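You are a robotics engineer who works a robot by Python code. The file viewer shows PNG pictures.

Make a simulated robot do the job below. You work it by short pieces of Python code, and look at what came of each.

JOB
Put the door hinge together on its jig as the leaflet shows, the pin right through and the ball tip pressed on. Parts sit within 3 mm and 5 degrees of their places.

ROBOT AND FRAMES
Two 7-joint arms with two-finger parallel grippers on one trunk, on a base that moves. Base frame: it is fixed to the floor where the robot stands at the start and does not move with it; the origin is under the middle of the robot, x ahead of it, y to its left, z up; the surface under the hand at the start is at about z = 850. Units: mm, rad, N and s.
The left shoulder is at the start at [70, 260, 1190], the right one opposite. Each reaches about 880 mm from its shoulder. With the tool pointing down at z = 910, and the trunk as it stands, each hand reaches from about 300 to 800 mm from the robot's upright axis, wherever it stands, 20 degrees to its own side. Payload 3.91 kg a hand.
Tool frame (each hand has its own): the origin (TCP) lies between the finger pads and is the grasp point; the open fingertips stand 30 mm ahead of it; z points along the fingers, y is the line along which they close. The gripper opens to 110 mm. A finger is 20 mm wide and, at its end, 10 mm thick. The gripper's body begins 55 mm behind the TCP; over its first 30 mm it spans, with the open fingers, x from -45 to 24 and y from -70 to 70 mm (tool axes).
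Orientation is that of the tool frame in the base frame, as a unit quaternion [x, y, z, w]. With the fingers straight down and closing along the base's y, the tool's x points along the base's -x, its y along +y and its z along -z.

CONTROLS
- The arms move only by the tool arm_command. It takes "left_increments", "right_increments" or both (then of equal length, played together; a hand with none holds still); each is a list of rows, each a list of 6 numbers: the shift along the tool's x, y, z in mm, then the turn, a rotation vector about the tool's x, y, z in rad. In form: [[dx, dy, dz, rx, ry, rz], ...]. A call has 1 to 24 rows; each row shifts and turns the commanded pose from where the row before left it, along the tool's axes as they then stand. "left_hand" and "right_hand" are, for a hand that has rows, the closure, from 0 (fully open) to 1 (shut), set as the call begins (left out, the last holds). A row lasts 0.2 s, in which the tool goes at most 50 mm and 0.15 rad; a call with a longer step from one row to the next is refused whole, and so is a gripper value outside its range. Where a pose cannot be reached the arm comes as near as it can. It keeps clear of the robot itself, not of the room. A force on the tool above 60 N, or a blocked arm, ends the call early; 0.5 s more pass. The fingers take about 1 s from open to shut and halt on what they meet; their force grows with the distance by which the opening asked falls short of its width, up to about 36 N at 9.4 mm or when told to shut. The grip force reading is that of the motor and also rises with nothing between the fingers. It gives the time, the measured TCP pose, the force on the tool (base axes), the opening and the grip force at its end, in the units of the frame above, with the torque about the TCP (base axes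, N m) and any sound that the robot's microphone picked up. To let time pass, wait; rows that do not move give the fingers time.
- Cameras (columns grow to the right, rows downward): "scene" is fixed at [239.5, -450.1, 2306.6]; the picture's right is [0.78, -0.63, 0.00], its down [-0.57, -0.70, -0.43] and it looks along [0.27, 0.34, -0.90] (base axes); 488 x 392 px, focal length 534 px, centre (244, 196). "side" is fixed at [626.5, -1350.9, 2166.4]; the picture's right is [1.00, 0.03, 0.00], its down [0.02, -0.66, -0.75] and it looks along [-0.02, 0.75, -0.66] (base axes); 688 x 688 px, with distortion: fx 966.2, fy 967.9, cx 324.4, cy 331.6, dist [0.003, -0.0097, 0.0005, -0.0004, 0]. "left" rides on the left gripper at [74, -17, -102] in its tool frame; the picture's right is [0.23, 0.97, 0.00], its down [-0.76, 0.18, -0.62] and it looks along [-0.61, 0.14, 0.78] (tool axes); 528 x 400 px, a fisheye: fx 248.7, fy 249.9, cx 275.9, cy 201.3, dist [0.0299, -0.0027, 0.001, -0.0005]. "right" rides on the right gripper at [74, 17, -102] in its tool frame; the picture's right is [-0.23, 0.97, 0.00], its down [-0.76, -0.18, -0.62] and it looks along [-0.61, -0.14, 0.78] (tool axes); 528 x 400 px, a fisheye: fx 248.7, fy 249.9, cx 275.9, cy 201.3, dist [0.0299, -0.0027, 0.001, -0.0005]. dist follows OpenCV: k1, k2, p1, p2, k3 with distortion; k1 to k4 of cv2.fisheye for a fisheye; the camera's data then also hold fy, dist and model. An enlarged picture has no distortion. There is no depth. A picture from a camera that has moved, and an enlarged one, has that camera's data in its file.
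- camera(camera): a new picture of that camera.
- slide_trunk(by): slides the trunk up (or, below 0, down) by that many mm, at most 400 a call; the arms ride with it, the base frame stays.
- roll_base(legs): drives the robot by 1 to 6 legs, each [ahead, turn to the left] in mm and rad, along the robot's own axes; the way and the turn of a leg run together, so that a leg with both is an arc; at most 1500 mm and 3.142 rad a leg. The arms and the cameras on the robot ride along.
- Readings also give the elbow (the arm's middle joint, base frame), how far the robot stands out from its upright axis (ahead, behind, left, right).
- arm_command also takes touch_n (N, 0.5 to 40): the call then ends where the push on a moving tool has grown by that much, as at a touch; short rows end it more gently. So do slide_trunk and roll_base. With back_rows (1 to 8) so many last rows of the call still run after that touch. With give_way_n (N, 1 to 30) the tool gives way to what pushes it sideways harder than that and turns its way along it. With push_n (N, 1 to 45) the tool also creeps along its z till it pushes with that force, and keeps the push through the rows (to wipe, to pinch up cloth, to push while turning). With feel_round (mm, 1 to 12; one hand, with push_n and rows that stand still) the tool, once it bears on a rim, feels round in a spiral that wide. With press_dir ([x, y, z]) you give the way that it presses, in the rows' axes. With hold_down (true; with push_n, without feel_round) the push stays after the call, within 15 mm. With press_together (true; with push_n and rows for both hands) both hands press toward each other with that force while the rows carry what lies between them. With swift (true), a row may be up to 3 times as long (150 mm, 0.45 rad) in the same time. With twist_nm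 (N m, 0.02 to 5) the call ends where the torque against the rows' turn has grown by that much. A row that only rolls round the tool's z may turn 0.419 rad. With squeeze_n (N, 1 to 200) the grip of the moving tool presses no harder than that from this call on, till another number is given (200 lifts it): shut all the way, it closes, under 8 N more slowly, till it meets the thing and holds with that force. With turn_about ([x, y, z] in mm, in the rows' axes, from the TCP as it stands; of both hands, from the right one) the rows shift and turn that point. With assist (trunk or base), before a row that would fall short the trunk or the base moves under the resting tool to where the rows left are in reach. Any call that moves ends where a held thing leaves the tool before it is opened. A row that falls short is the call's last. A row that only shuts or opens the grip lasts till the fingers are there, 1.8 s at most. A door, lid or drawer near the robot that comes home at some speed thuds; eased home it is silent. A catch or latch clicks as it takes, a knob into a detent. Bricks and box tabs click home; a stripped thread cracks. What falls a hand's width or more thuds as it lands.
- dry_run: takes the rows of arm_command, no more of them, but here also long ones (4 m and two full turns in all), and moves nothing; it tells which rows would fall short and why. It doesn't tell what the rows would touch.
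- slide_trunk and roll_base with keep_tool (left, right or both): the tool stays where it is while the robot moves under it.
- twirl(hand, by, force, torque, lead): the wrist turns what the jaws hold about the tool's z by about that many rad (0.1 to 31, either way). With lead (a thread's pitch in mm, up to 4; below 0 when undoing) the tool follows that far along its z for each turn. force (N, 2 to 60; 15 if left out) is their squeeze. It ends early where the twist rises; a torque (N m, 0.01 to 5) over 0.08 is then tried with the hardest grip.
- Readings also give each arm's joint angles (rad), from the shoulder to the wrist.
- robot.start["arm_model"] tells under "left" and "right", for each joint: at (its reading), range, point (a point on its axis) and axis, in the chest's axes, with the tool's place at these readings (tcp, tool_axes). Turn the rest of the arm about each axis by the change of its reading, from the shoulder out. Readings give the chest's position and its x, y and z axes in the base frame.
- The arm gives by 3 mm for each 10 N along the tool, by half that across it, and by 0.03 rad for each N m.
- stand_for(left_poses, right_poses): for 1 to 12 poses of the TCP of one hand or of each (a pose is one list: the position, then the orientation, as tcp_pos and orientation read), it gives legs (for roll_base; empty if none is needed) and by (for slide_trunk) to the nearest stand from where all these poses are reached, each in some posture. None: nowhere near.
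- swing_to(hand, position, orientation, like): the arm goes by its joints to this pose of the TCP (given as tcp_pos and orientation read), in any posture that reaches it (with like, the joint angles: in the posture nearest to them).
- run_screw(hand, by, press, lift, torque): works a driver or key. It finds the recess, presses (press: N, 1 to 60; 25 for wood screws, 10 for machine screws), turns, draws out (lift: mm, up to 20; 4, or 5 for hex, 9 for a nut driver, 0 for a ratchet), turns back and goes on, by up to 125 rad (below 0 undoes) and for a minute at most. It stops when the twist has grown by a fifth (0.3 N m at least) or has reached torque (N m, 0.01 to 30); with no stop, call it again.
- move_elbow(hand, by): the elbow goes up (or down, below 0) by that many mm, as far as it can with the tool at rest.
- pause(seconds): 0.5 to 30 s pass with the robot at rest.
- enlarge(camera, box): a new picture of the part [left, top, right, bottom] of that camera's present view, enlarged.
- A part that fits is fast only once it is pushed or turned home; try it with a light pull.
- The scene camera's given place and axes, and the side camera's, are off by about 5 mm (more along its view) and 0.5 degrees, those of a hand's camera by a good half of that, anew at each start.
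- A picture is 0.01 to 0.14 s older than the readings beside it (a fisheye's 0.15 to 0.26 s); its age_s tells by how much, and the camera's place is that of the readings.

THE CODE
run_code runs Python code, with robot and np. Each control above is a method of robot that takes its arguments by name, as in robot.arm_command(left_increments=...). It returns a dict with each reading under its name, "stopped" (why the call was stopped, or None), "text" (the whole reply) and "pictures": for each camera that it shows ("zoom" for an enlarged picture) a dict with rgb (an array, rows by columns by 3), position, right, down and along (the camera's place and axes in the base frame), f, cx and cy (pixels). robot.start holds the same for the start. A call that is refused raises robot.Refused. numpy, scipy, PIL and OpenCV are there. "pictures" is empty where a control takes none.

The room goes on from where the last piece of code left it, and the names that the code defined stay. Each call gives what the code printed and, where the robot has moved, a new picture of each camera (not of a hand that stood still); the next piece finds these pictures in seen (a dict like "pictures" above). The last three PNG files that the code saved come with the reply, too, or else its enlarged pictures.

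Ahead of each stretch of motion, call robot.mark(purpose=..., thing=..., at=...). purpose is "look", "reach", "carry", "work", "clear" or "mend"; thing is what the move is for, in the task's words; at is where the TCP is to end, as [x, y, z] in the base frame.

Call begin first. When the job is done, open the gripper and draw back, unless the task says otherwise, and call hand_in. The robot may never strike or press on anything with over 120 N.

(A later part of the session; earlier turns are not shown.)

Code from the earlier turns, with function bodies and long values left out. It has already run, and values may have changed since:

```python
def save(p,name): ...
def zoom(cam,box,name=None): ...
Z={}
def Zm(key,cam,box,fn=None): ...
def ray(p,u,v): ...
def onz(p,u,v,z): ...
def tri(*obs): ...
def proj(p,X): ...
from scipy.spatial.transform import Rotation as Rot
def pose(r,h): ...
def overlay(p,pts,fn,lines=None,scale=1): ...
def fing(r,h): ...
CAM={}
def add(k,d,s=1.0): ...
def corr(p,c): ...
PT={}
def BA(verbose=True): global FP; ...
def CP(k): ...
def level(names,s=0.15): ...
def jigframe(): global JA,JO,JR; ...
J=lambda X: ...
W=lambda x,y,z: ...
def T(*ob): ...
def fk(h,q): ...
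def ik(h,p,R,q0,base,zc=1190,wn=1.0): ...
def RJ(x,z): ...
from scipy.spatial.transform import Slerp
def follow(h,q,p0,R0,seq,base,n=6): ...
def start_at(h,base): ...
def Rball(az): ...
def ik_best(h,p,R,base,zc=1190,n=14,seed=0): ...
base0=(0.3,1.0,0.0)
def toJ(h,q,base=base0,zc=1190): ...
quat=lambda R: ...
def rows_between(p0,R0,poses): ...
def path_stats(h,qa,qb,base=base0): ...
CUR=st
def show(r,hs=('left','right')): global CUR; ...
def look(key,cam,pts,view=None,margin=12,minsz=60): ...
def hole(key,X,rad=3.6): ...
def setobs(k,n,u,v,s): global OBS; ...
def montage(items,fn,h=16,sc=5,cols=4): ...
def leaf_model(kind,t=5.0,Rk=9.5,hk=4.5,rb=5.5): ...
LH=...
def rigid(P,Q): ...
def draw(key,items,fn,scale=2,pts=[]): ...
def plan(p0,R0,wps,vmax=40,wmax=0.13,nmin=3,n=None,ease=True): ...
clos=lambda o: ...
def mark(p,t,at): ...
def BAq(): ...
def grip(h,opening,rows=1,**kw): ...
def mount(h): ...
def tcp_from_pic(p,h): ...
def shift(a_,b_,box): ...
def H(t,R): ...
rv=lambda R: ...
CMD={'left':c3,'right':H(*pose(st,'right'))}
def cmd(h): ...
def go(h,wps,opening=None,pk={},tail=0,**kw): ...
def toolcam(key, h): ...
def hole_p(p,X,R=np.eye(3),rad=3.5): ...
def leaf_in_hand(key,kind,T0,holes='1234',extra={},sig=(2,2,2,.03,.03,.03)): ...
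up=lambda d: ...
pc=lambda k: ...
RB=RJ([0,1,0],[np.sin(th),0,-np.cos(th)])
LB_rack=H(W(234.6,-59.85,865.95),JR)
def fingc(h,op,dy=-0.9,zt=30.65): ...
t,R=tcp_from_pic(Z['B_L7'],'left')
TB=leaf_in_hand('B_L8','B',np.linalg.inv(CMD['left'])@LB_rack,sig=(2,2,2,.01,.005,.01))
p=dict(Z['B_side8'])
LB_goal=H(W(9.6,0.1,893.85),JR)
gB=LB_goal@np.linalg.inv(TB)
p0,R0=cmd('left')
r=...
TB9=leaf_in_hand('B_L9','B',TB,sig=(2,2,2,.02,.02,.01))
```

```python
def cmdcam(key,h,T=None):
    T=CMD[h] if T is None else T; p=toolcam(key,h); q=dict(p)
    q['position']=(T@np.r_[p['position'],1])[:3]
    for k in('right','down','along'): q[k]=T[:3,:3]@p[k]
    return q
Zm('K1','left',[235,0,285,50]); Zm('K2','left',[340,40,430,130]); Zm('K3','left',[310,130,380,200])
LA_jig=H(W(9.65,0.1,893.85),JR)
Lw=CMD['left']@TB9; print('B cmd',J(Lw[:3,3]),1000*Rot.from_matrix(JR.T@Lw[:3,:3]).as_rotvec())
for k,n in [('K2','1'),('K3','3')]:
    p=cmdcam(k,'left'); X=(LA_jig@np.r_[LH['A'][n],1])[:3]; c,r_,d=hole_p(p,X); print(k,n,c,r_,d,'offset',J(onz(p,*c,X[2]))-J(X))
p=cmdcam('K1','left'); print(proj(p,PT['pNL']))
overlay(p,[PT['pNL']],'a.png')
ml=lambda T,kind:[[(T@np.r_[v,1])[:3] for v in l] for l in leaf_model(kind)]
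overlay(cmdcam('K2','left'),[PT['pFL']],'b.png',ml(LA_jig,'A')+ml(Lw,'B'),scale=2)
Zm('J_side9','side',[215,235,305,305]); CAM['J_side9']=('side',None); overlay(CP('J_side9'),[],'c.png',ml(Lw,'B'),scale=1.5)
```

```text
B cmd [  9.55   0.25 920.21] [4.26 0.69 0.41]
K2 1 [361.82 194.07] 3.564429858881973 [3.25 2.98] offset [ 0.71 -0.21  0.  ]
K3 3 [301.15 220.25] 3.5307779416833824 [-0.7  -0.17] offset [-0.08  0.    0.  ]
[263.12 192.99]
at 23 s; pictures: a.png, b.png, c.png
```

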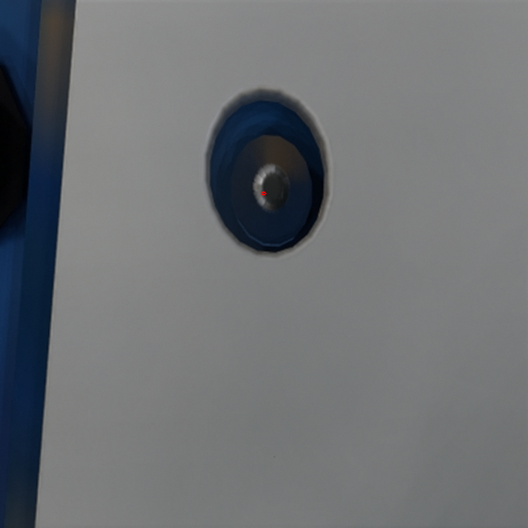

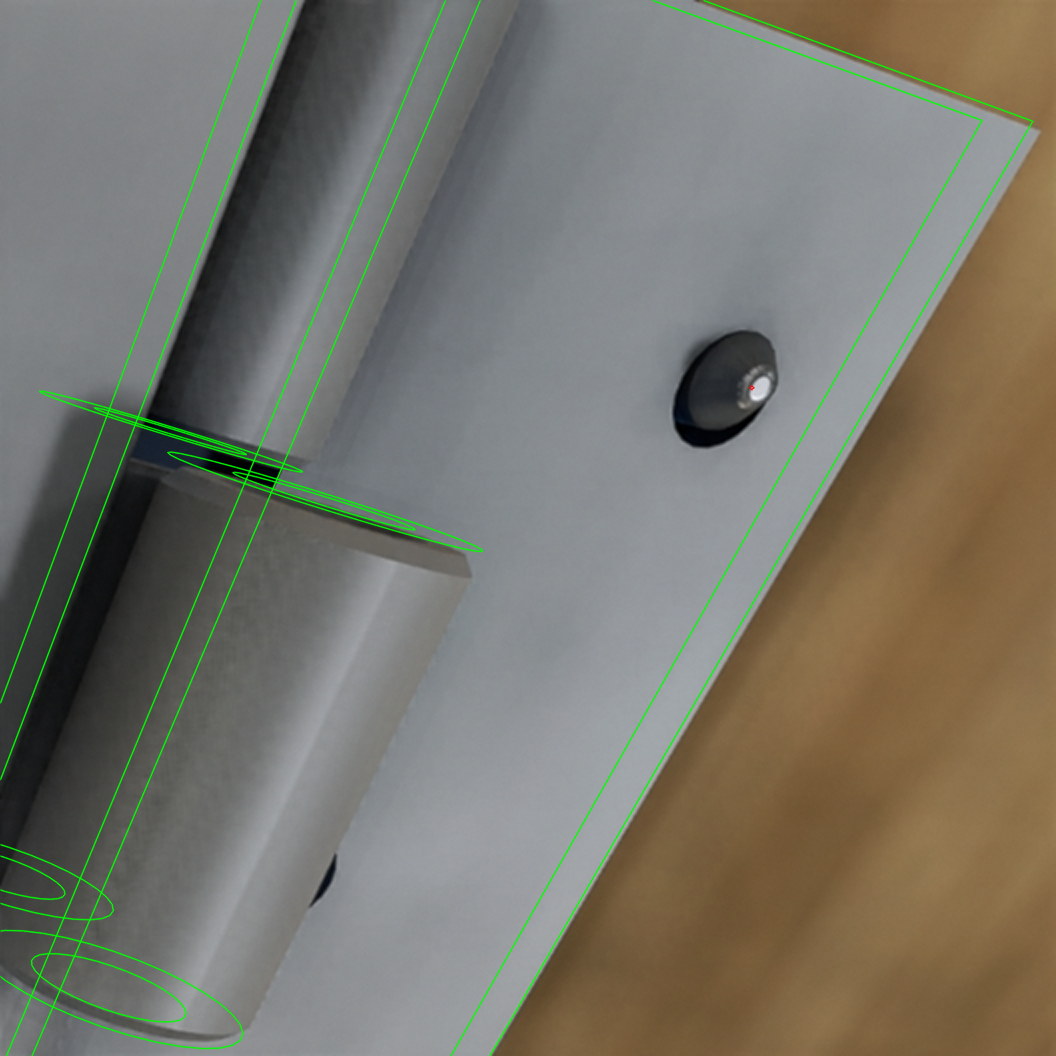

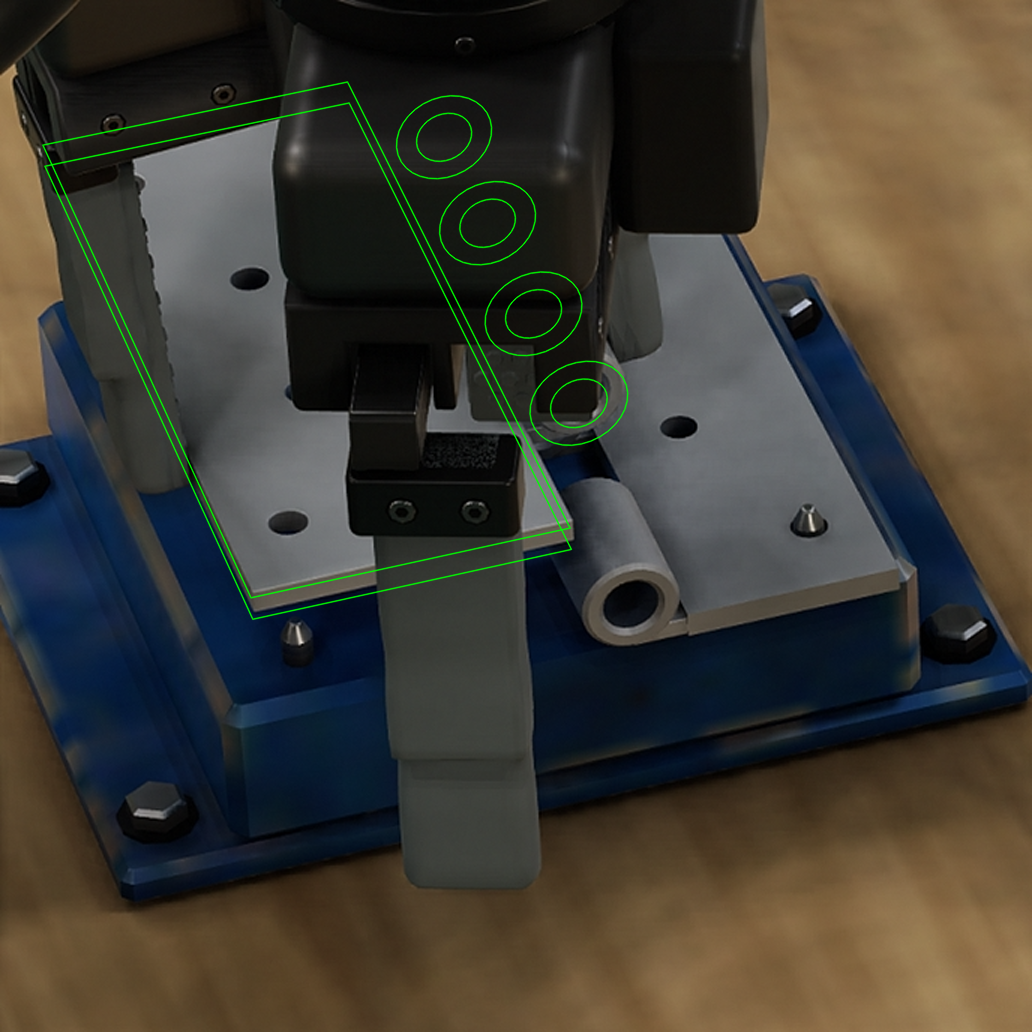

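```python
Lg=H(W(9.8,0.25,891.0),JR@Rot.from_rotvec([0.005,0,-0.003]).as_matrix())
g=Lg@np.linalg.inv(TB9); print(J(g[:3,3]),J(cmd('left')[0]))
r=go('left',[(g[:3,3]+up(22),g[:3,:3]),(g[:3,3],g[:3,:3])],pk=dict(n=8),touch_n=10,tail=2)
Zm('J_side10','side',[215,235,305,305]); CAM['J_side10']=('side',None); overlay(CP('J_side10'),[],'a.png',ml(LB_goal,'B'),scale=1.5)
Zm('B_L10','left',[190,0,440,250]); save(Z['B_L10'],'b.png')
```

```text
[-22.7  -24.07 921.31] [-22.85 -24.16 950.56]
t 24.9 stopped None
left J [-22.56 -24.27 923.8 ] x [0. 1. 0.] z [ 0.07  0.   -1.  ] F(J) [-0.5   0.09  2.2 ] Tq(J) [0.15 0.26 0.05] open 81.7 36.0 q [ 1.89  0.81 -2.07  2.34 -1.25 -0.08  1.85]
left joints allow a turn about the tool's z of: [4.712, -1.047] chest [0.5, 0.0, 1193.4]
at 25 s; pictures: scene, left, side, a.png, b.png
```

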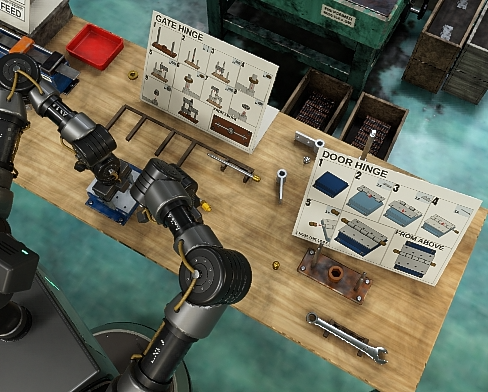

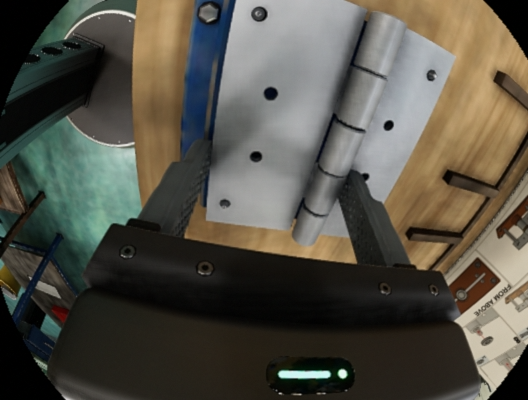

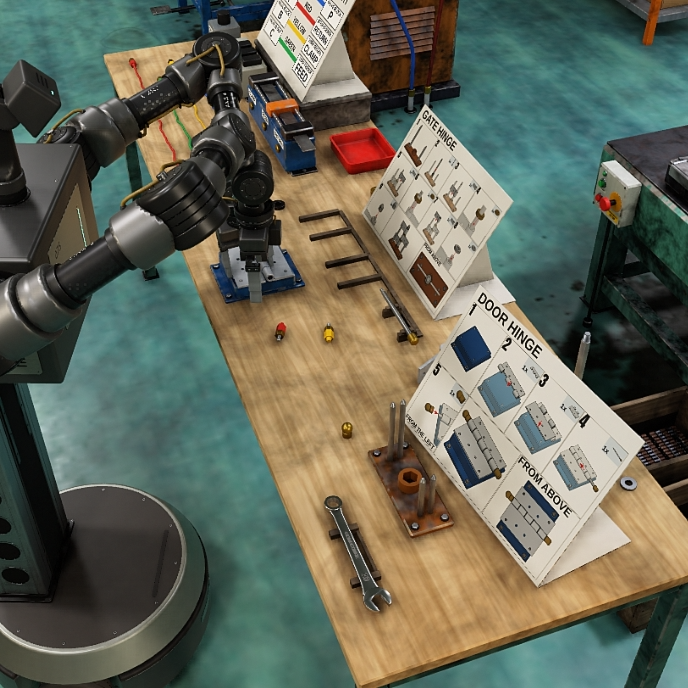

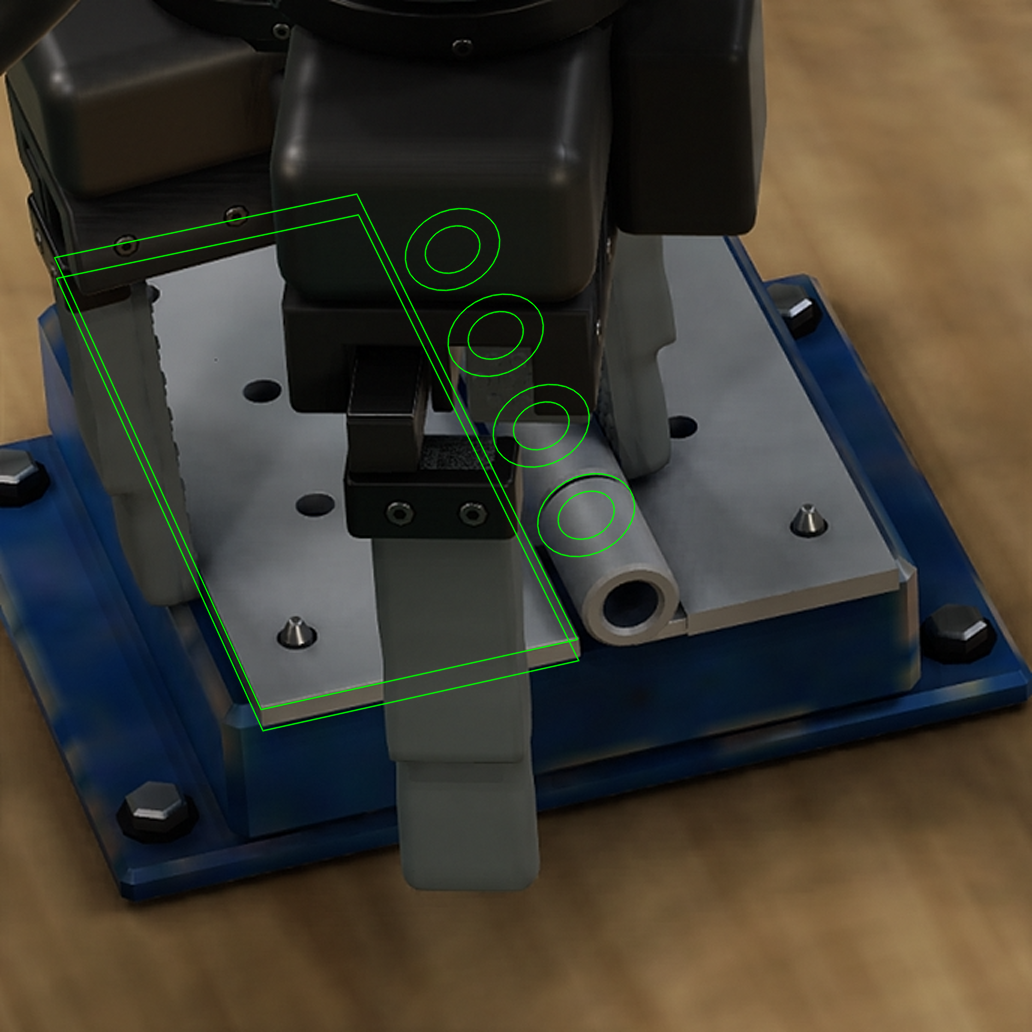

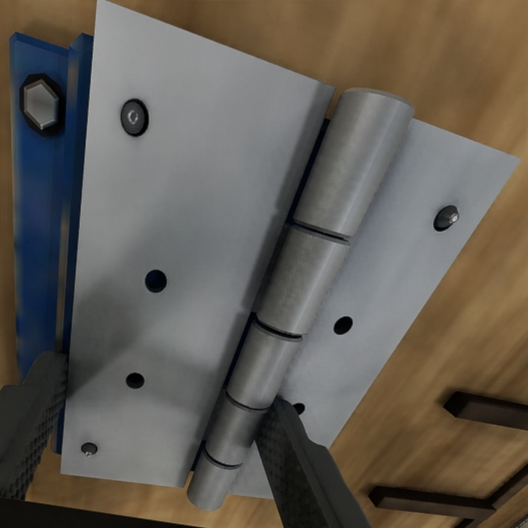

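```python
al=np.radians(45)
def Rball(az,al=al):  # tool leans toward azimuth az (jig frame), camera on top
    d=np.array([np.cos(az),np.sin(az),0]); return RJ(d*np.cos(al)+np.array([0,0,np.sin(al)]),d*np.sin(al)+np.array([0,0,-np.cos(al)]))
Rpress=RJ([0,np.sin(al),-np.cos(al)],[0,-np.cos(al),-np.sin(al)])
print('ball',J(PT['ball']))
BT=np.array([1,-0.9,19.])
qL=np.array(CUR['left_joint angles']); qR=np.array(CUR['right_joint angles'])
p0,R0=cmd('left')
base1=(120*np.cos(JA/2),120*np.sin(JA/2),JA)
Tb=H(np.array([base1[0],base1[1],0]),JR); Tbi=np.linalg.inv(Tb)
wait=H(W(10,170,990),Rpress); w0=Tbi@wait
for az in (-30,-45,-60,-75):
    Rb=Rball(np.radians(az)); pg=PT['ball']-Rb@BT; pre=pg-Rb[:,2]*60+up(20)
    print('az',az,J(pg))
    q=follow('left',qL,p0,R0,[('up',p0+up(60),R0),('pre',pre,Rb),('grasp',pg,Rb),('lift',pg+up(80),Rb),('wait0',w0[:3,3],w0[:3,:3])],base0,n=5)
    print('  dry:',robot.dry_run(left_increments=rows_between(p0,R0,[(p0+up(60),R0),(pre,Rb),(pg,Rb),(pg+up(80),Rb),(w0[:3,3],w0[:3,:3])]))['text'])
follow('left',q,wait[:3,3],Rpress,[('pre',W(10,150,912),Rpress),('press',W(10,108,912),Rpress)],base1,n=3)
```

```text
ball [  21.76 -514.2   870.28]
az -30 [   9.07 -507.91  883.01]
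  up       err   0.0 marg 0.13 q [ 2.05  0.81 -2.02  2.39 -1.3   0.09  1.89] elbow [ -19.  202. 1308.]
  pre      err   0.0 marg 0.00 q [ 1.87 -0.4  -2.12  1.49 -1.07 -0.44  0.21] elbow [-105. -224. 1276.]
  grasp    err   0.0 marg 0.00 q [ 1.67 -0.4  -2.18  1.23 -0.95 -0.49 -0.03] elbow [ -94. -227. 1207.]
  lift     err   0.0 marg 0.01 q [ 1.83 -0.36 -2.06  1.32 -1.05 -0.41  0.  ] elbow [ -93. -216. 1265.]
  wait0    err   0.0 marg 0.34 q [ 1.81  1.4  -1.85  2.05 -0.96  0.61  0.83] elbow [-129.  364. 1204.]
  dry: left hand would fall short: row 2, 3, 4, 5 (row 2: the arm would meet the other arm; short by 307.0 mm and 1.431 rad; another posture of the arm reaches the last pose; with assist the robot looks for a place from which the rows are in reach)
az -45 [  11.13 -504.84  883.01]
  up       err   0.0 marg 0.13 q [ 2.05  0.81 -2.02  2.39 -1.3   0.09  1.89] elbow [ -19.  202. 1308.]
  pre      err   0.0 marg 0.10 q [ 1.9  -0.25 -2.17  1.64 -0.79 -0.51 -0.1 ] elbow [ -67. -181. 1290.]
  grasp    err   0.0 marg 0.10 q [ 1.74 -0.31 -2.28  1.39 -0.65 -0.48 -0.27] elbow [ -69. -200. 1230.]
  lift     err   0.0 marg 0.10 q [ 1.9  -0.27 -2.18  1.47 -0.74 -0.39 -0.21] elbow [ -72. -186. 1290.]
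  wait0    err   0.0 marg 0.35 q [ 2.05  1.38 -2.14  2.06 -0.88  0.62  0.84] elbow [-129.  363. 1219.]
  dry: left hand would fall short: row 2, 3, 4, 5 (row 2: the arm would meet the other arm; short by 287.0 mm and 1.518 rad; another posture of the arm reaches the last pose; with assist the robot looks for a place from which the rows are in reach)
az -60 [  13.91 -502.4   883.01]
  up       err   0.0 marg 0.13 q [ 2.05  0.81 -2.02  2.39 -1.3   0.09  1.89] elbow [ -19.  202. 1308.]
  pre      err   0.0 marg 0.12 q [ 1.83 -0.06 -2.13  1.69 -0.56 -0.48 -0.58] elbow [ -22. -122. 1272.]
  grasp    err   0.0 marg 0.26 q [ 1.68 -0.14 -2.21  1.43 -0.45 -0.43 -0.71] elbow [ -31. -153. 1213.]
  lift     err   0.0 marg 0.26 q [ 1.84 -0.11 -2.11  1.52 -0.56 -0.36 -0.62] elbow [ -33. -141. 1273.]
  wait0    err   0.0 marg 0.36 q [ 2.01  1.39 -2.09  2.06 -0.9   0.62  0.84] elbow [-129.  363. 1217.]
  dry: left hand would fall short: row 2, 3, 4, 5 (row 2: the arm would meet the other arm; short by 259.0 mm and 1.553 rad; another posture of the arm reaches the last pose; with assist the robot looks for a place from which the rows are in reach)
az -75 [  17.23 -500.77  883.01]
  up       err   0.0 marg 0.13 q [ 2.05  0.81 -2.02  2.39 -1.3   0.09  1.89] elbow [ -19.  202. 1308.]
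  pre      err   0.0 marg 0.12 q [ 1.75  0.09 -2.07  1.65 -0.42 -0.3  -1.02] elbow [   5.  -75. 1245.]
  grasp    err   0.0 marg 0.37 q [ 1.61 -0.03 -2.12  1.4  -0.35 -0.25 -1.11] elbow [  -9. -116. 1190.]
  lift     err   0.0 marg 0.38 q [ 1.76  0.   -2.04  1.48 -0.46 -0.2  -1.01] elbow [  -9. -106. 1249.]
  wait0    err   0.0 marg 0.38 q [ 1.92  1.39 -1.99  2.06 -0.93  0.62  0.83] elbow [-129.  364. 1211.]
  dry: left hand would fall short: row 2, 3, 4, 5 (row 2: the arm would meet the other arm; short by 226.0 mm and 1.466 rad; another posture of the arm reaches the last pose; with assist the robot looks for a place from which the rows are in reach)
  pre      err   0.0 marg 0.46 q [ 1.73  1.32 -2.08  2.03 -0.71  0.48  0.77] elbow [-200.  434. 1194.]
  press    err   0.0 marg 0.41 q [ 1.69  1.26 -2.07  2.1  -0.64  0.38  0.88] elbow [-176.  426. 1193.]
at 25 s; pictures: scene, side
```

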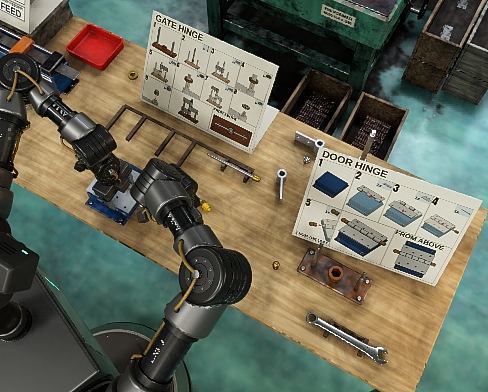

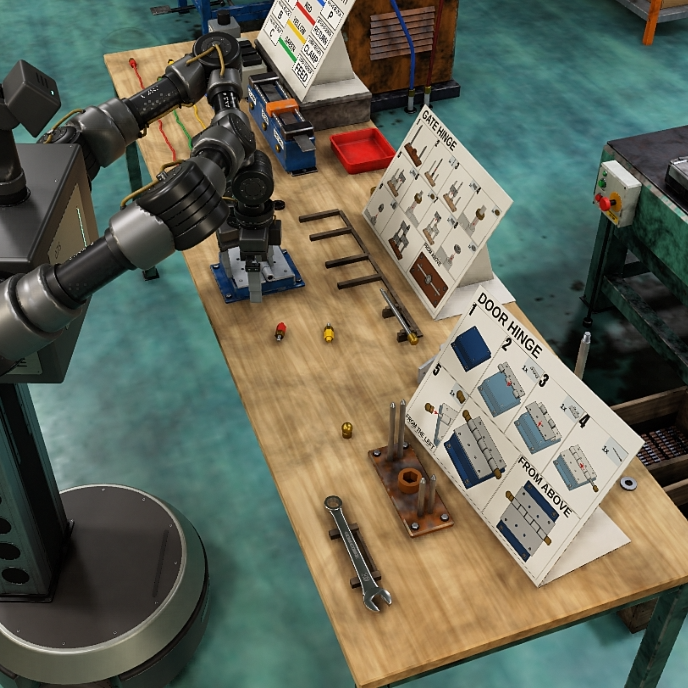

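```python
p0,R0=cmd('left')
mark('clear','two-knuckle hinge leaf',p0+up(40))
r=go('left',[(p0+up(2.2),R0)],opening=96,pk=dict(n=1),tail=1)
Rb=Rball(np.radians(-55)); pg=PT['ball']-Rb@BT; pre=pg-Rb[:,2]*45+up(8)
p0,R0=cmd('left')
Rmid=Slerp([0,1],Rot.from_matrix([R0,Rb]))
wl=[(p0+up(35),R0),(W(-30,-90,985),Rmid(.22).as_matrix()),(W(-45,-380,985),Rmid(.85).as_matrix()),(pre,Rb)]
rowsL,posesL=plan(p0,R0,wl,vmax=45,wmax=.14,n=24); print(len(rowsL))
Rpark=np.array([[0,1,0],[1,0,0],[0,0,-1.]]); ppark=np.array([400,-390,1100.])
rowsR,posesR=plan(*cmd('right'),[(ppark,Rpark)],n=14); print(len(rowsR))
rowsR=rowsR+[[0]*6]*(len(rowsL)-len(rowsR))
if len(rowsL)<=24:
    print(robot.dry_run(left_increments=rowsL,right_increments=rowsR)['text'])
for i,(p,R) in enumerate(posesL): print(i,J(p).round(),(JR.T@R[:,2]),J(posesR[min(i,len(posesR)-1)][0]).round())
```

```text
t 25.6 stopped None
left J [-22.4  -24.43 923.6 ] x [0. 1. 0.] z [ 0.08  0.   -1.  ] F(J) [-0.45 -0.04 -0.6 ] Tq(J) [ 0.    0.01 -0.03] open 95.9 0.2 q [ 1.89  0.8  -2.07  2.35 -1.25 -0.09  1.85]
left joints allow a turn about the tool's z of: [4.712, -1.047] chest [0.6, 0.1, 1193.3]
24
14
every row is in reach
0 [-23. -24. 942.] [ 0.08  0.   -1.  ] [ -77. -307. 1106.]
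1 [-23. -25. 962.] [ 0.09  0.01 -1.  ] [ -91. -334. 1105.]
2 [-24. -33. 972.] [ 0.14  0.01 -0.99] [-108. -365. 1105.]
3 [-26. -48. 979.] [ 0.18  0.01 -0.98] [-125. -396. 1104.]
4 [-28. -66. 983.] [ 0.23  0.01 -0.97] [-142. -427. 1104.]
5 [-30. -85. 985.] [ 0.27 -0.   -0.96] [-159. -458. 1103.]
6 [ -31. -101.  985.] [ 0.31 -0.02 -0.95] [-176. -489. 1103.]
7 [ -32. -119.  985.] [ 0.35 -0.03 -0.94] [-193. -521. 1102.]
8 [ -34. -137.  985.] [ 0.39 -0.06 -0.92] [-210. -552. 1102.]
9 [ -35. -157.  985.] [ 0.42 -0.09 -0.9 ] [-227. -583. 1101.]
10 [ -37. -177.  985.] [ 0.45 -0.12 -0.89] [-244. -614. 1101.]
11 [ -38. -197.  985.] [ 0.47 -0.15 -0.87] [-261. -645. 1100.]
12 [ -40. -219.  985.] [ 0.49 -0.19 -0.85] [-271. -664. 1100.]
13 [ -41. -241.  985.] [ 0.51 -0.23 -0.83] [-275. -672. 1100.]
14 [ -42. -264.  985.] [ 0.52 -0.27 -0.81] [-275. -672. 1100.]
15 [ -43. -288.  985.] [ 0.52 -0.31 -0.8 ] [-275. -672. 1100.]
16 [ -44. -312.  985.] [ 0.52 -0.35 -0.78] [-275. -672. 1100.]
17 [ -45. -337.  985.] [ 0.51 -0.4  -0.76] [-275. -672. 1100.]
18 [ -45. -362.  985.] [ 0.5  -0.44 -0.75] [-275. -672. 1100.]
19 [ -44. -389.  984.] [ 0.48 -0.48 -0.74] [-275. -672. 1100.]
20 [ -35. -418.  969.] [ 0.46 -0.52 -0.72] [-275. -672. 1100.]
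21 [ -19. -450.  944.] [ 0.43 -0.55 -0.71] [-275. -672. 1100.]
22 [  -9. -469.  929.] [ 0.41 -0.57 -0.71] [-275. -672. 1100.]
23 [  -5. -477.  923.] [ 0.41 -0.58 -0.71] [-275. -672. 1100.]
at 26 s; pictures: scene, left, side
```

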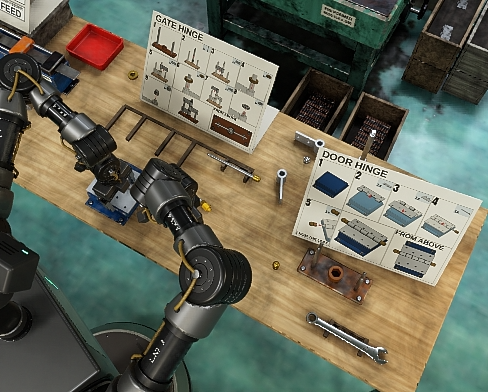

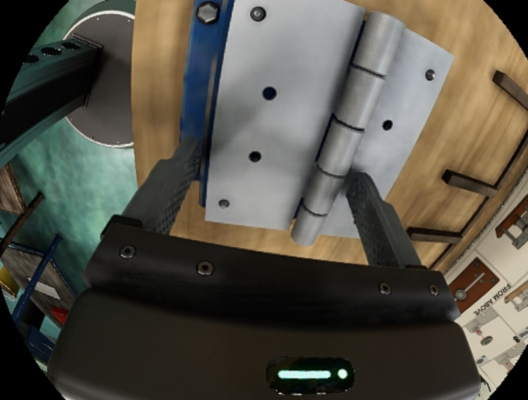

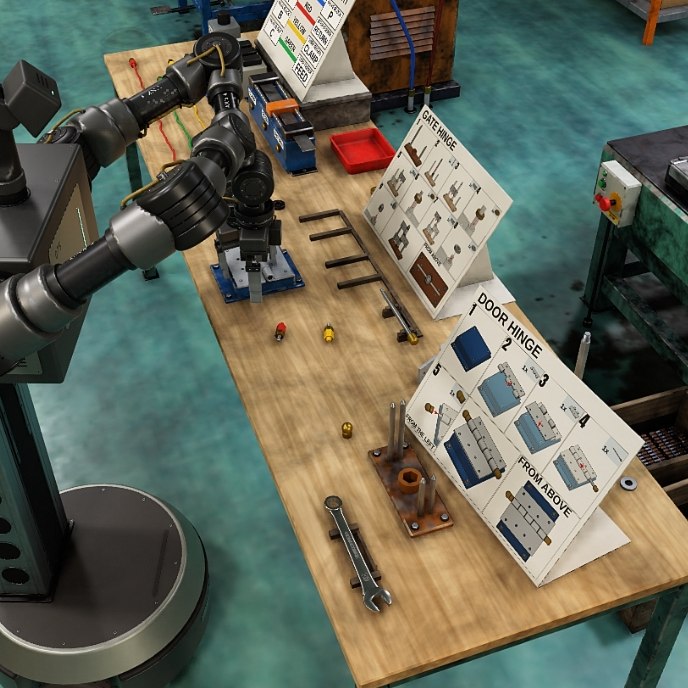

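```python
ppark=np.array([440,-300,1100.])
rowsR,posesR=plan(*cmd('right'),[(ppark,Rpark)],n=14); rowsR=rowsR+[[0]*6]*(len(rowsL)-len(rowsR))
d1=robot.dry_run(left_increments=rowsL,right_increments=rowsR)['text']
d2=robot.dry_run(left_increments=rows_between(*cmd('left'),[(p0+up(50),R0),(pre,Rb),(pg,Rb),(pg+up(90),Rb)]),right_increments=rows_between(*cmd('right'),[(ppark,Rpark)]*4))['text']
print(d1,d2)
if d1.startswith('every') and d2.startswith('every'):
    mark('reach','ball tip',pg)
    r=robot.arm_command(left_increments=rowsL,right_increments=rowsR,right_hand=clos(50)); show(r)
    CMD['left']=H(*posesL[-1]); CMD['right']=H(*posesR[-1])
    r=robot.pause(seconds=0.5); show(r)
```

```text
every row is in reach every row is in reach
t 30.9 stopped None
left J [  -4.03 -477.76  921.5 ] x [ 0.4  -0.58  0.71] z [ 0.41 -0.57 -0.71] F(J) [ 0.42 -0.59  0.3 ] Tq(J) [ 0.01  0.02 -0.02] open 95.9 0.1 q [ 1.75 -0.1  -2.1   1.61 -0.65 -0.55 -0.52]
right J [-203.98 -601.16 1099.8 ] x [ 0.36  0.93 -0.  ] z [-0.  0. -1.] F(J) [-0.39  0.37  0.5 ] Tq(J) [ 0.01 -0.04  0.  ] open 49.6 0.2 q [ 2.4   0.71 -2.15  2.12 -1.26  0.52 -1.83]
left joints allow a turn about the tool's z of: [2.793, -5.236] | right joints allow a turn about the tool's z of: [4.712, -1.222] chest [0.3, 0.4, 1191.5]
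t 31.4 stopped None
left J [  -4.05 -477.53  921.7 ] x [ 0.41 -0.58  0.71] z [ 0.41 -0.58 -0.71] F(J) [ 0.37 -0.14 -0.7 ] Tq(J) [ 0.03 -0.01  0.  ] open 95.9 0.1 q [ 1.75 -0.1  -2.1   1.61 -0.65 -0.55 -0.52]
right J [-203.95 -601.06 1100.  ] x [ 0.36  0.93 -0.  ] z [-0.  0. -1.] F(J) [-0.19  0.07  0.3 ] Tq(J) [-0.01  0.05  0.  ] open 49.6 0.1 q [ 2.4   0.71 -2.15  2.12 -1.26  0.52 -1.83]
 chest [0.2, 0.4, 1191.5]
at 31 s; pictures: scene, right, left, side
```

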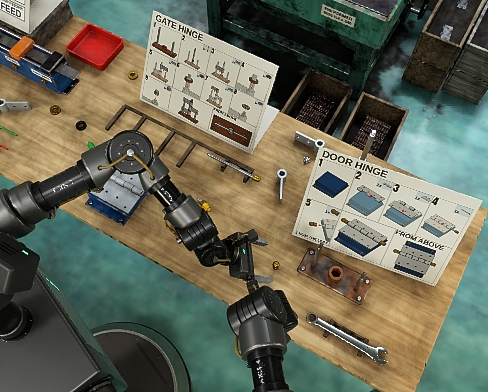

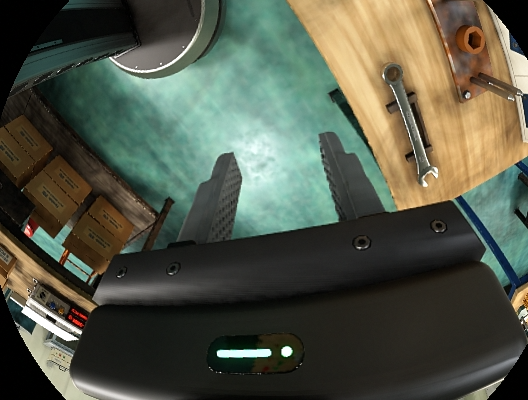

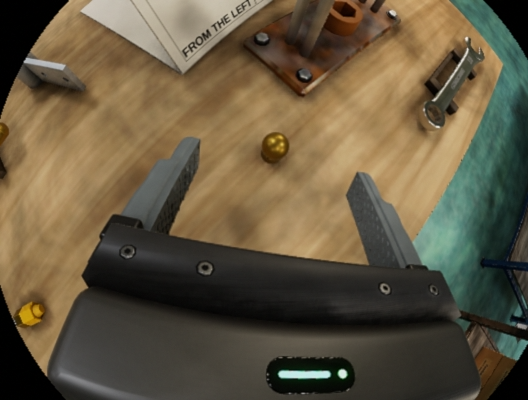

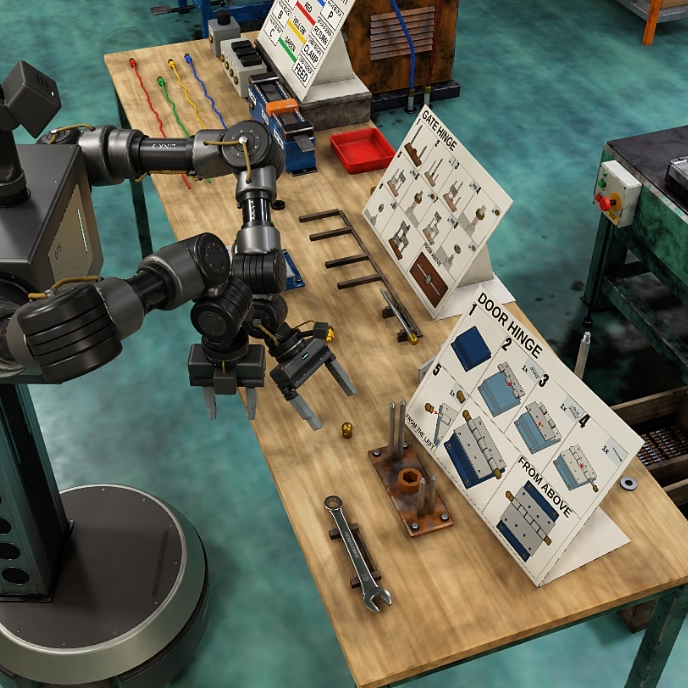

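```python
Zm('ball_L','left',[245,118,305,178]); CAM['ball_L']=('left',None)
def sphere_outline(p,c,r):
    d=np.array(c)-p['position']; D=np.linalg.norm(d); d/=D; a=np.cross(d,[0.3,.5,.81]); a/=np.linalg.norm(a); b=np.cross(d,a)
    cc=c-d*r*r/D; rr=r*np.sqrt(1-r*r/D/D)
    return [cc+rr*(a*np.cos(t)+b*np.sin(t)) for t in np.linspace(0,2*np.pi,49)]
def circle(c,n,r):
    n=np.array(n,float); n/=np.linalg.norm(n); a=np.cross(n,[0.3,.5,.81]); a/=np.linalg.norm(a); b=np.cross(n,a)
    return [c+r*(a*np.cos(t)+b*np.sin(t)) for t in np.linspace(0,2*np.pi,49)]
def ball_model(p,c,s,R_=10.25,rb=8.85,L=20.5,Lb=7):
    s=np.array(s,float)
    return [sphere_outline(p,c,R_),circle(c+s*L,s,rb),circle(c+s*Lb,s,rb)]
p=cmdcam('ball_L','left'); overlay(p,[],'a.png',ball_model(p,PT['ball'],[0,0,-1]),scale=2)
Zm('ball_S2','side',[290,365,375,450]); CAM['ball_S2']=('side',None); p=CP('ball_S2'); overlay(p,[],'b.png',ball_model(p,PT['ball'],[0,0,-1])+fingc('left',96),scale=1.5)
Zm('ball_C2','scene',[230,228,300,288]); CAM['ball_C2']=('scene',None); p=CP('ball_C2'); overlay(p,[],'c.png',ball_model(p,PT['ball'],[0,0,-1])+fingc('left',96),scale=2)
```

```text
at 31 s; pictures: a.png, b.png, c.png
```

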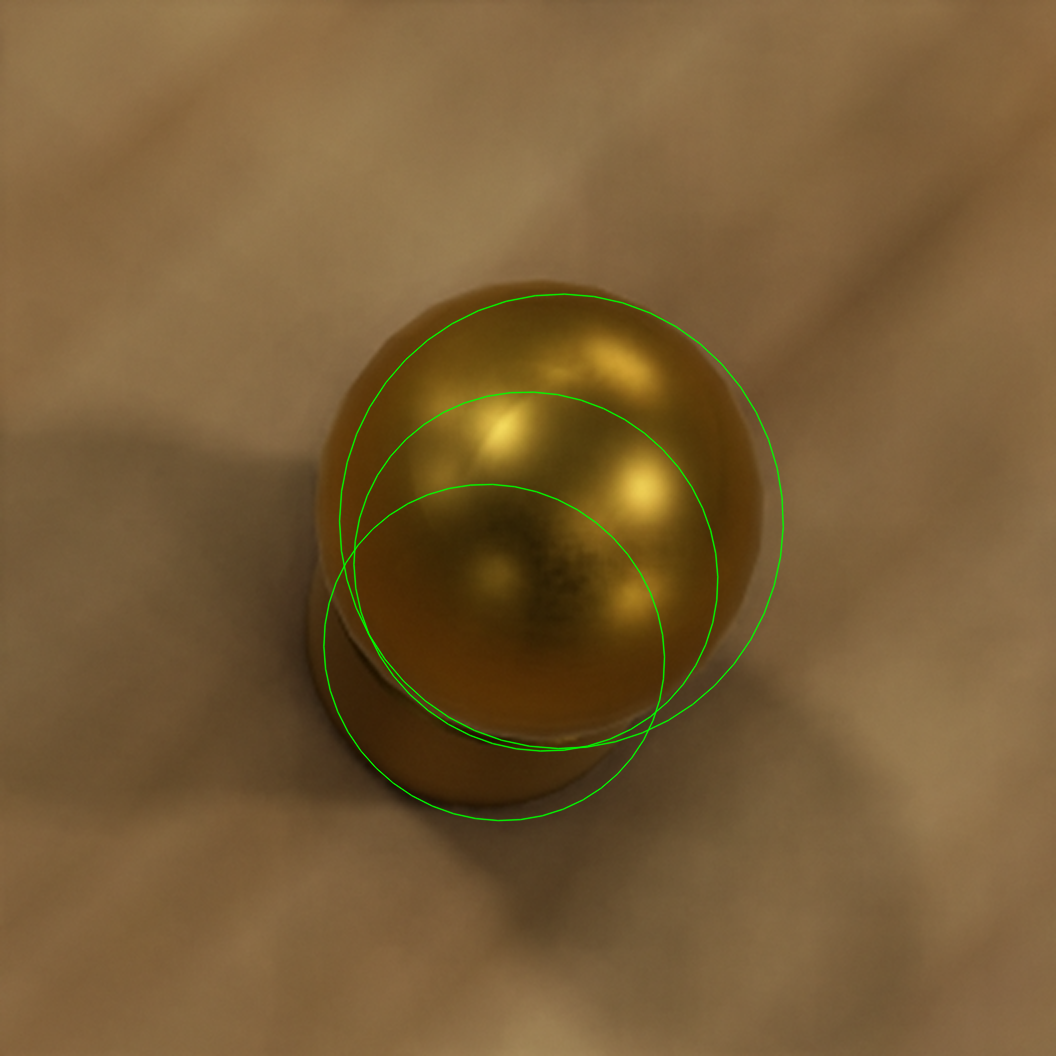

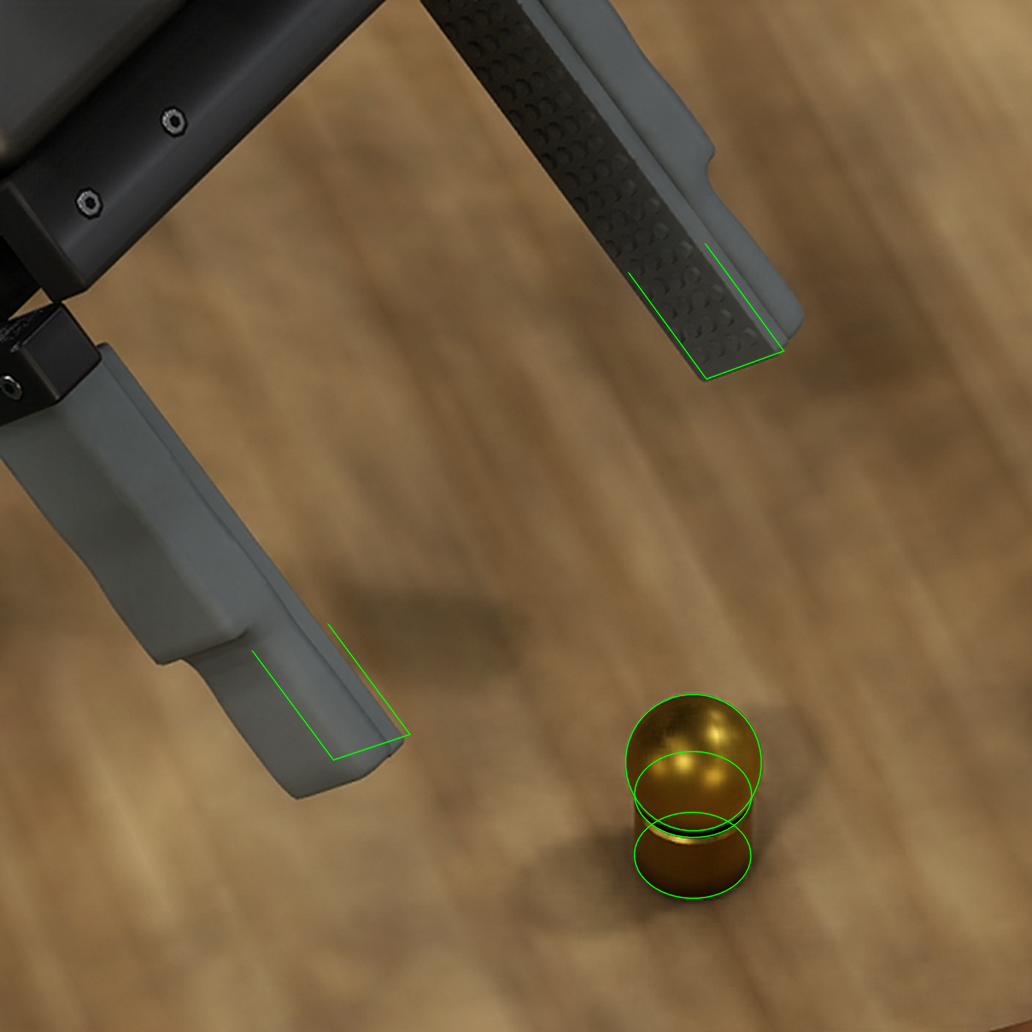

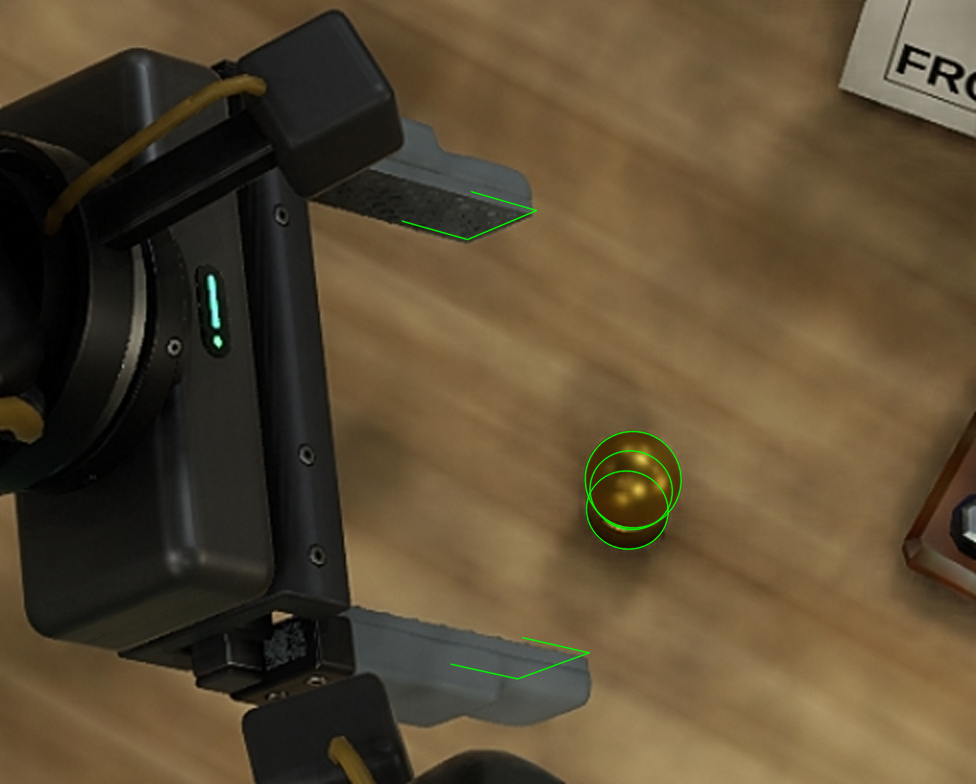

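```python
p=cmdcam('ball_L','left'); bc=onz(p,539/2,508/2,870.2); print(J(bc))
pg=bc-Rb@BT
mark('reach','ball tip',pg)
r=go('left',[(pg,Rb)],opening=36,pk=dict(n=5),tail=2)
Zm('ball_L2','left',[225,125,335,235]); p=cmdcam('ball_L2','left'); overlay(p,[],'a.png',ball_model(p,bc,[0,0,-1])+fingc('left',r['left_opening']),scale=2)
Zm('ball_S3','side',[315,395,375,455]); CAM['ball_S3']=('side',None); p=CP('ball_S3'); overlay(p,[],'b.png',scale=1.5)
```

```text
[  22.96 -514.    870.2 ]
t 32.9 stopped None
left J [  16.31 -503.63  882.7 ] x [ 0.4  -0.58  0.71] z [ 0.41 -0.58 -0.71] F(J) [-0.02 -1.17  0.7 ] Tq(J) [-0.02  0.02  0.01] open 35.8 0.1 q [ 1.63 -0.14 -2.09  1.41 -0.59 -0.51 -0.68]
left joints allow a turn about the tool's z of: [2.618, -4.712] chest [-0.8, -0.2, 1189.2]
at 33 s; pictures: scene, left, side, a.png, b.png
```

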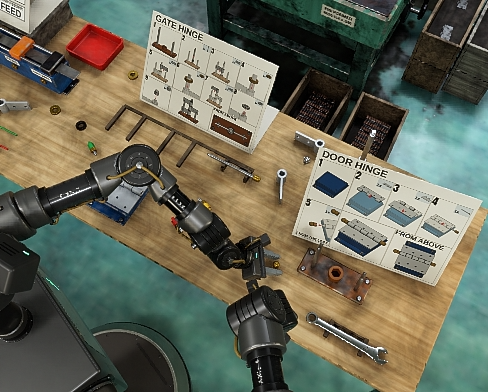

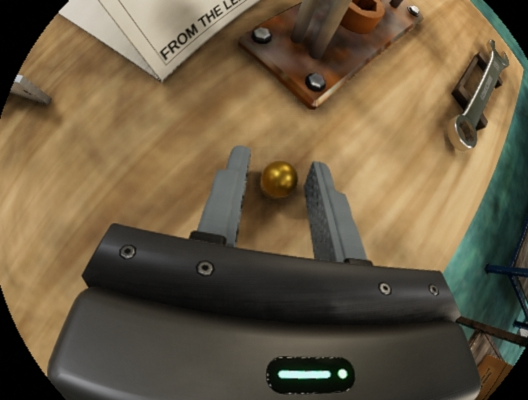

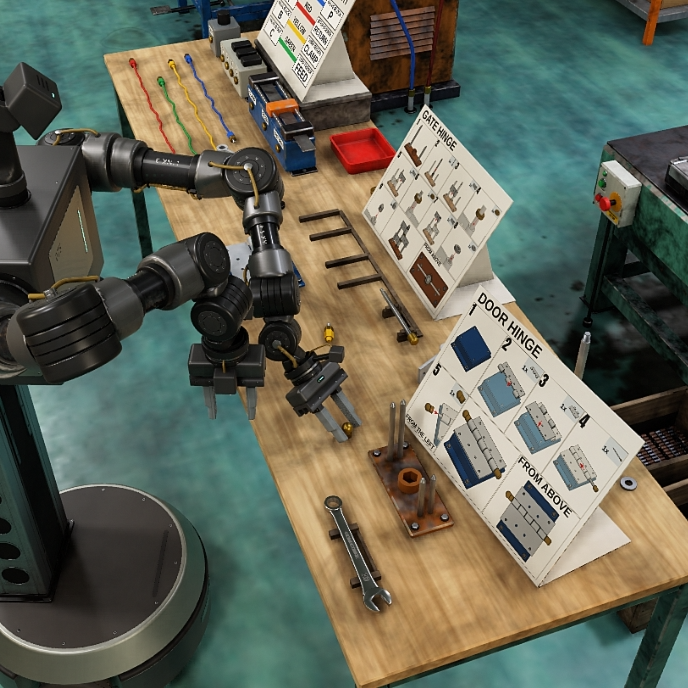

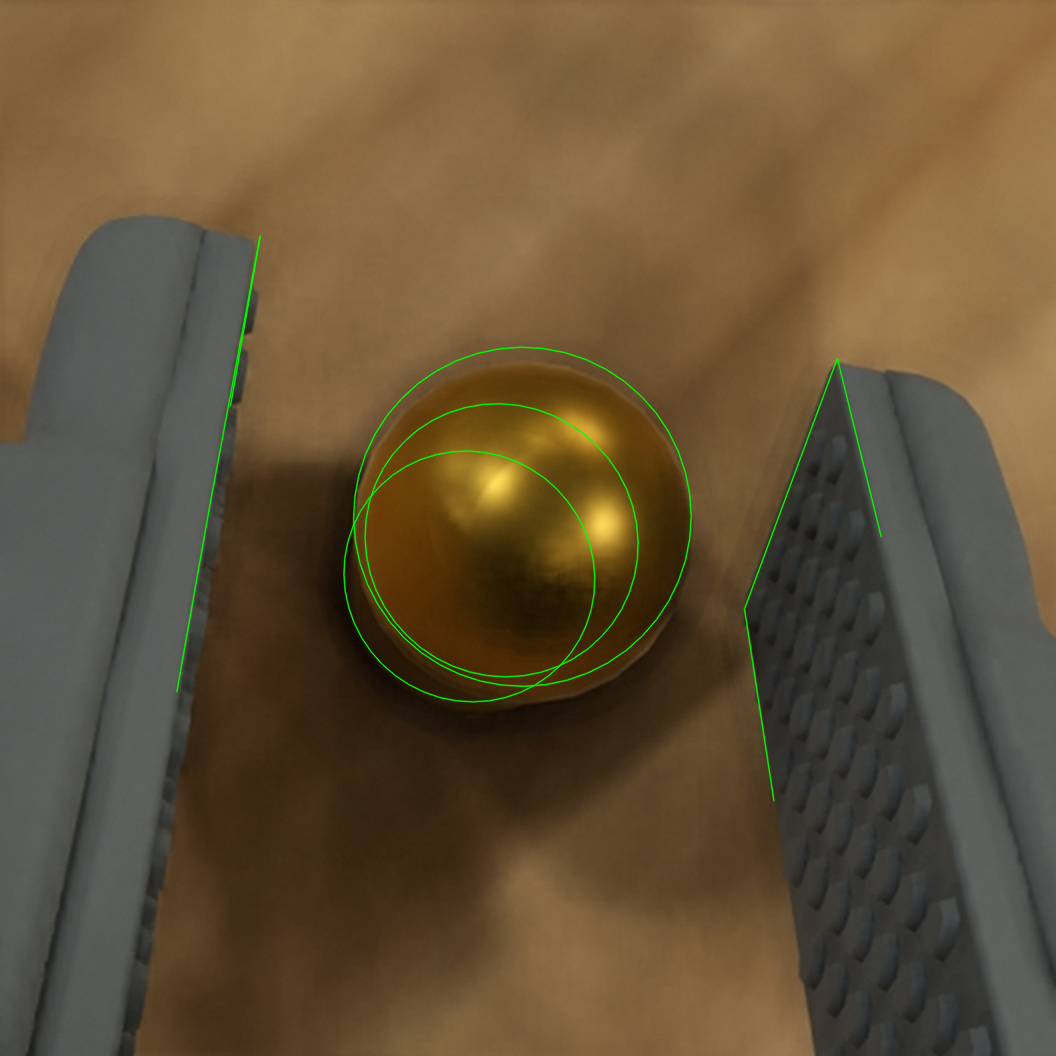

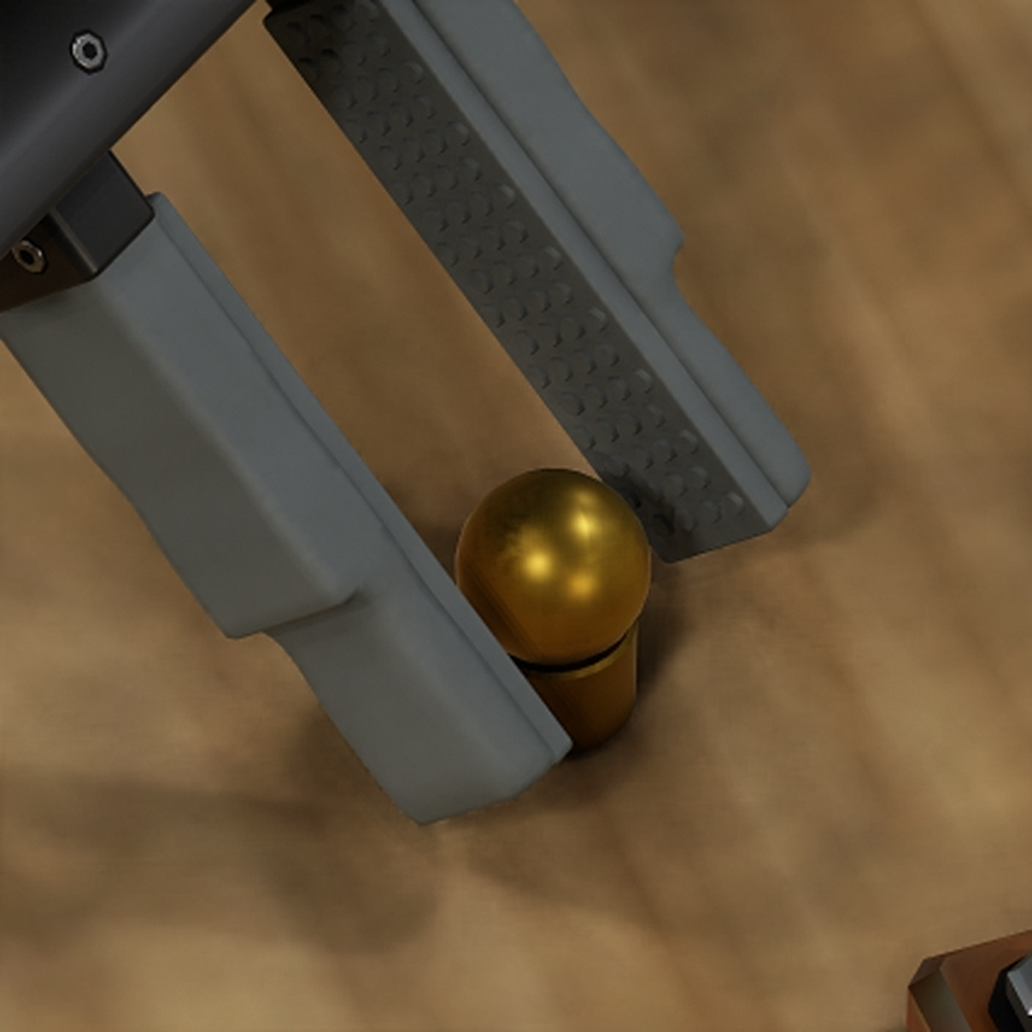

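```python
r=grip('left',0)
Zm('ball_L3','left',[225,125,335,235]); p=cmdcam('ball_L3','left'); overlay(p,[],'a.png',ball_model(p,bc,[0,0,-1]),scale=2)
Zm('ball_S4','side',[315,395,375,455]); CAM['ball_S4']=('side',None); p=CP('ball_S4'); overlay(p,[],'b.png',ball_model(p,PT['ball'],[0,0,-1]),scale=1.5)
```

```text
t 33.7 stopped None
left J [  16.26 -504.04  882.5 ] x [ 0.4  -0.58  0.71] z [ 0.41 -0.58 -0.71] F(J) [ 0.02 -0.22  0.8 ] Tq(J) [-0.01  0.01  0.02] open 18.3 36.3 q [ 1.63 -0.14 -2.09  1.41 -0.59 -0.51 -0.68]
left joints allow a turn about the tool's z of: [2.618, -4.712] chest [-0.8, -0.4, 1189.2]
at 34 s; pictures: scene, left, side, a.png, b.png
```

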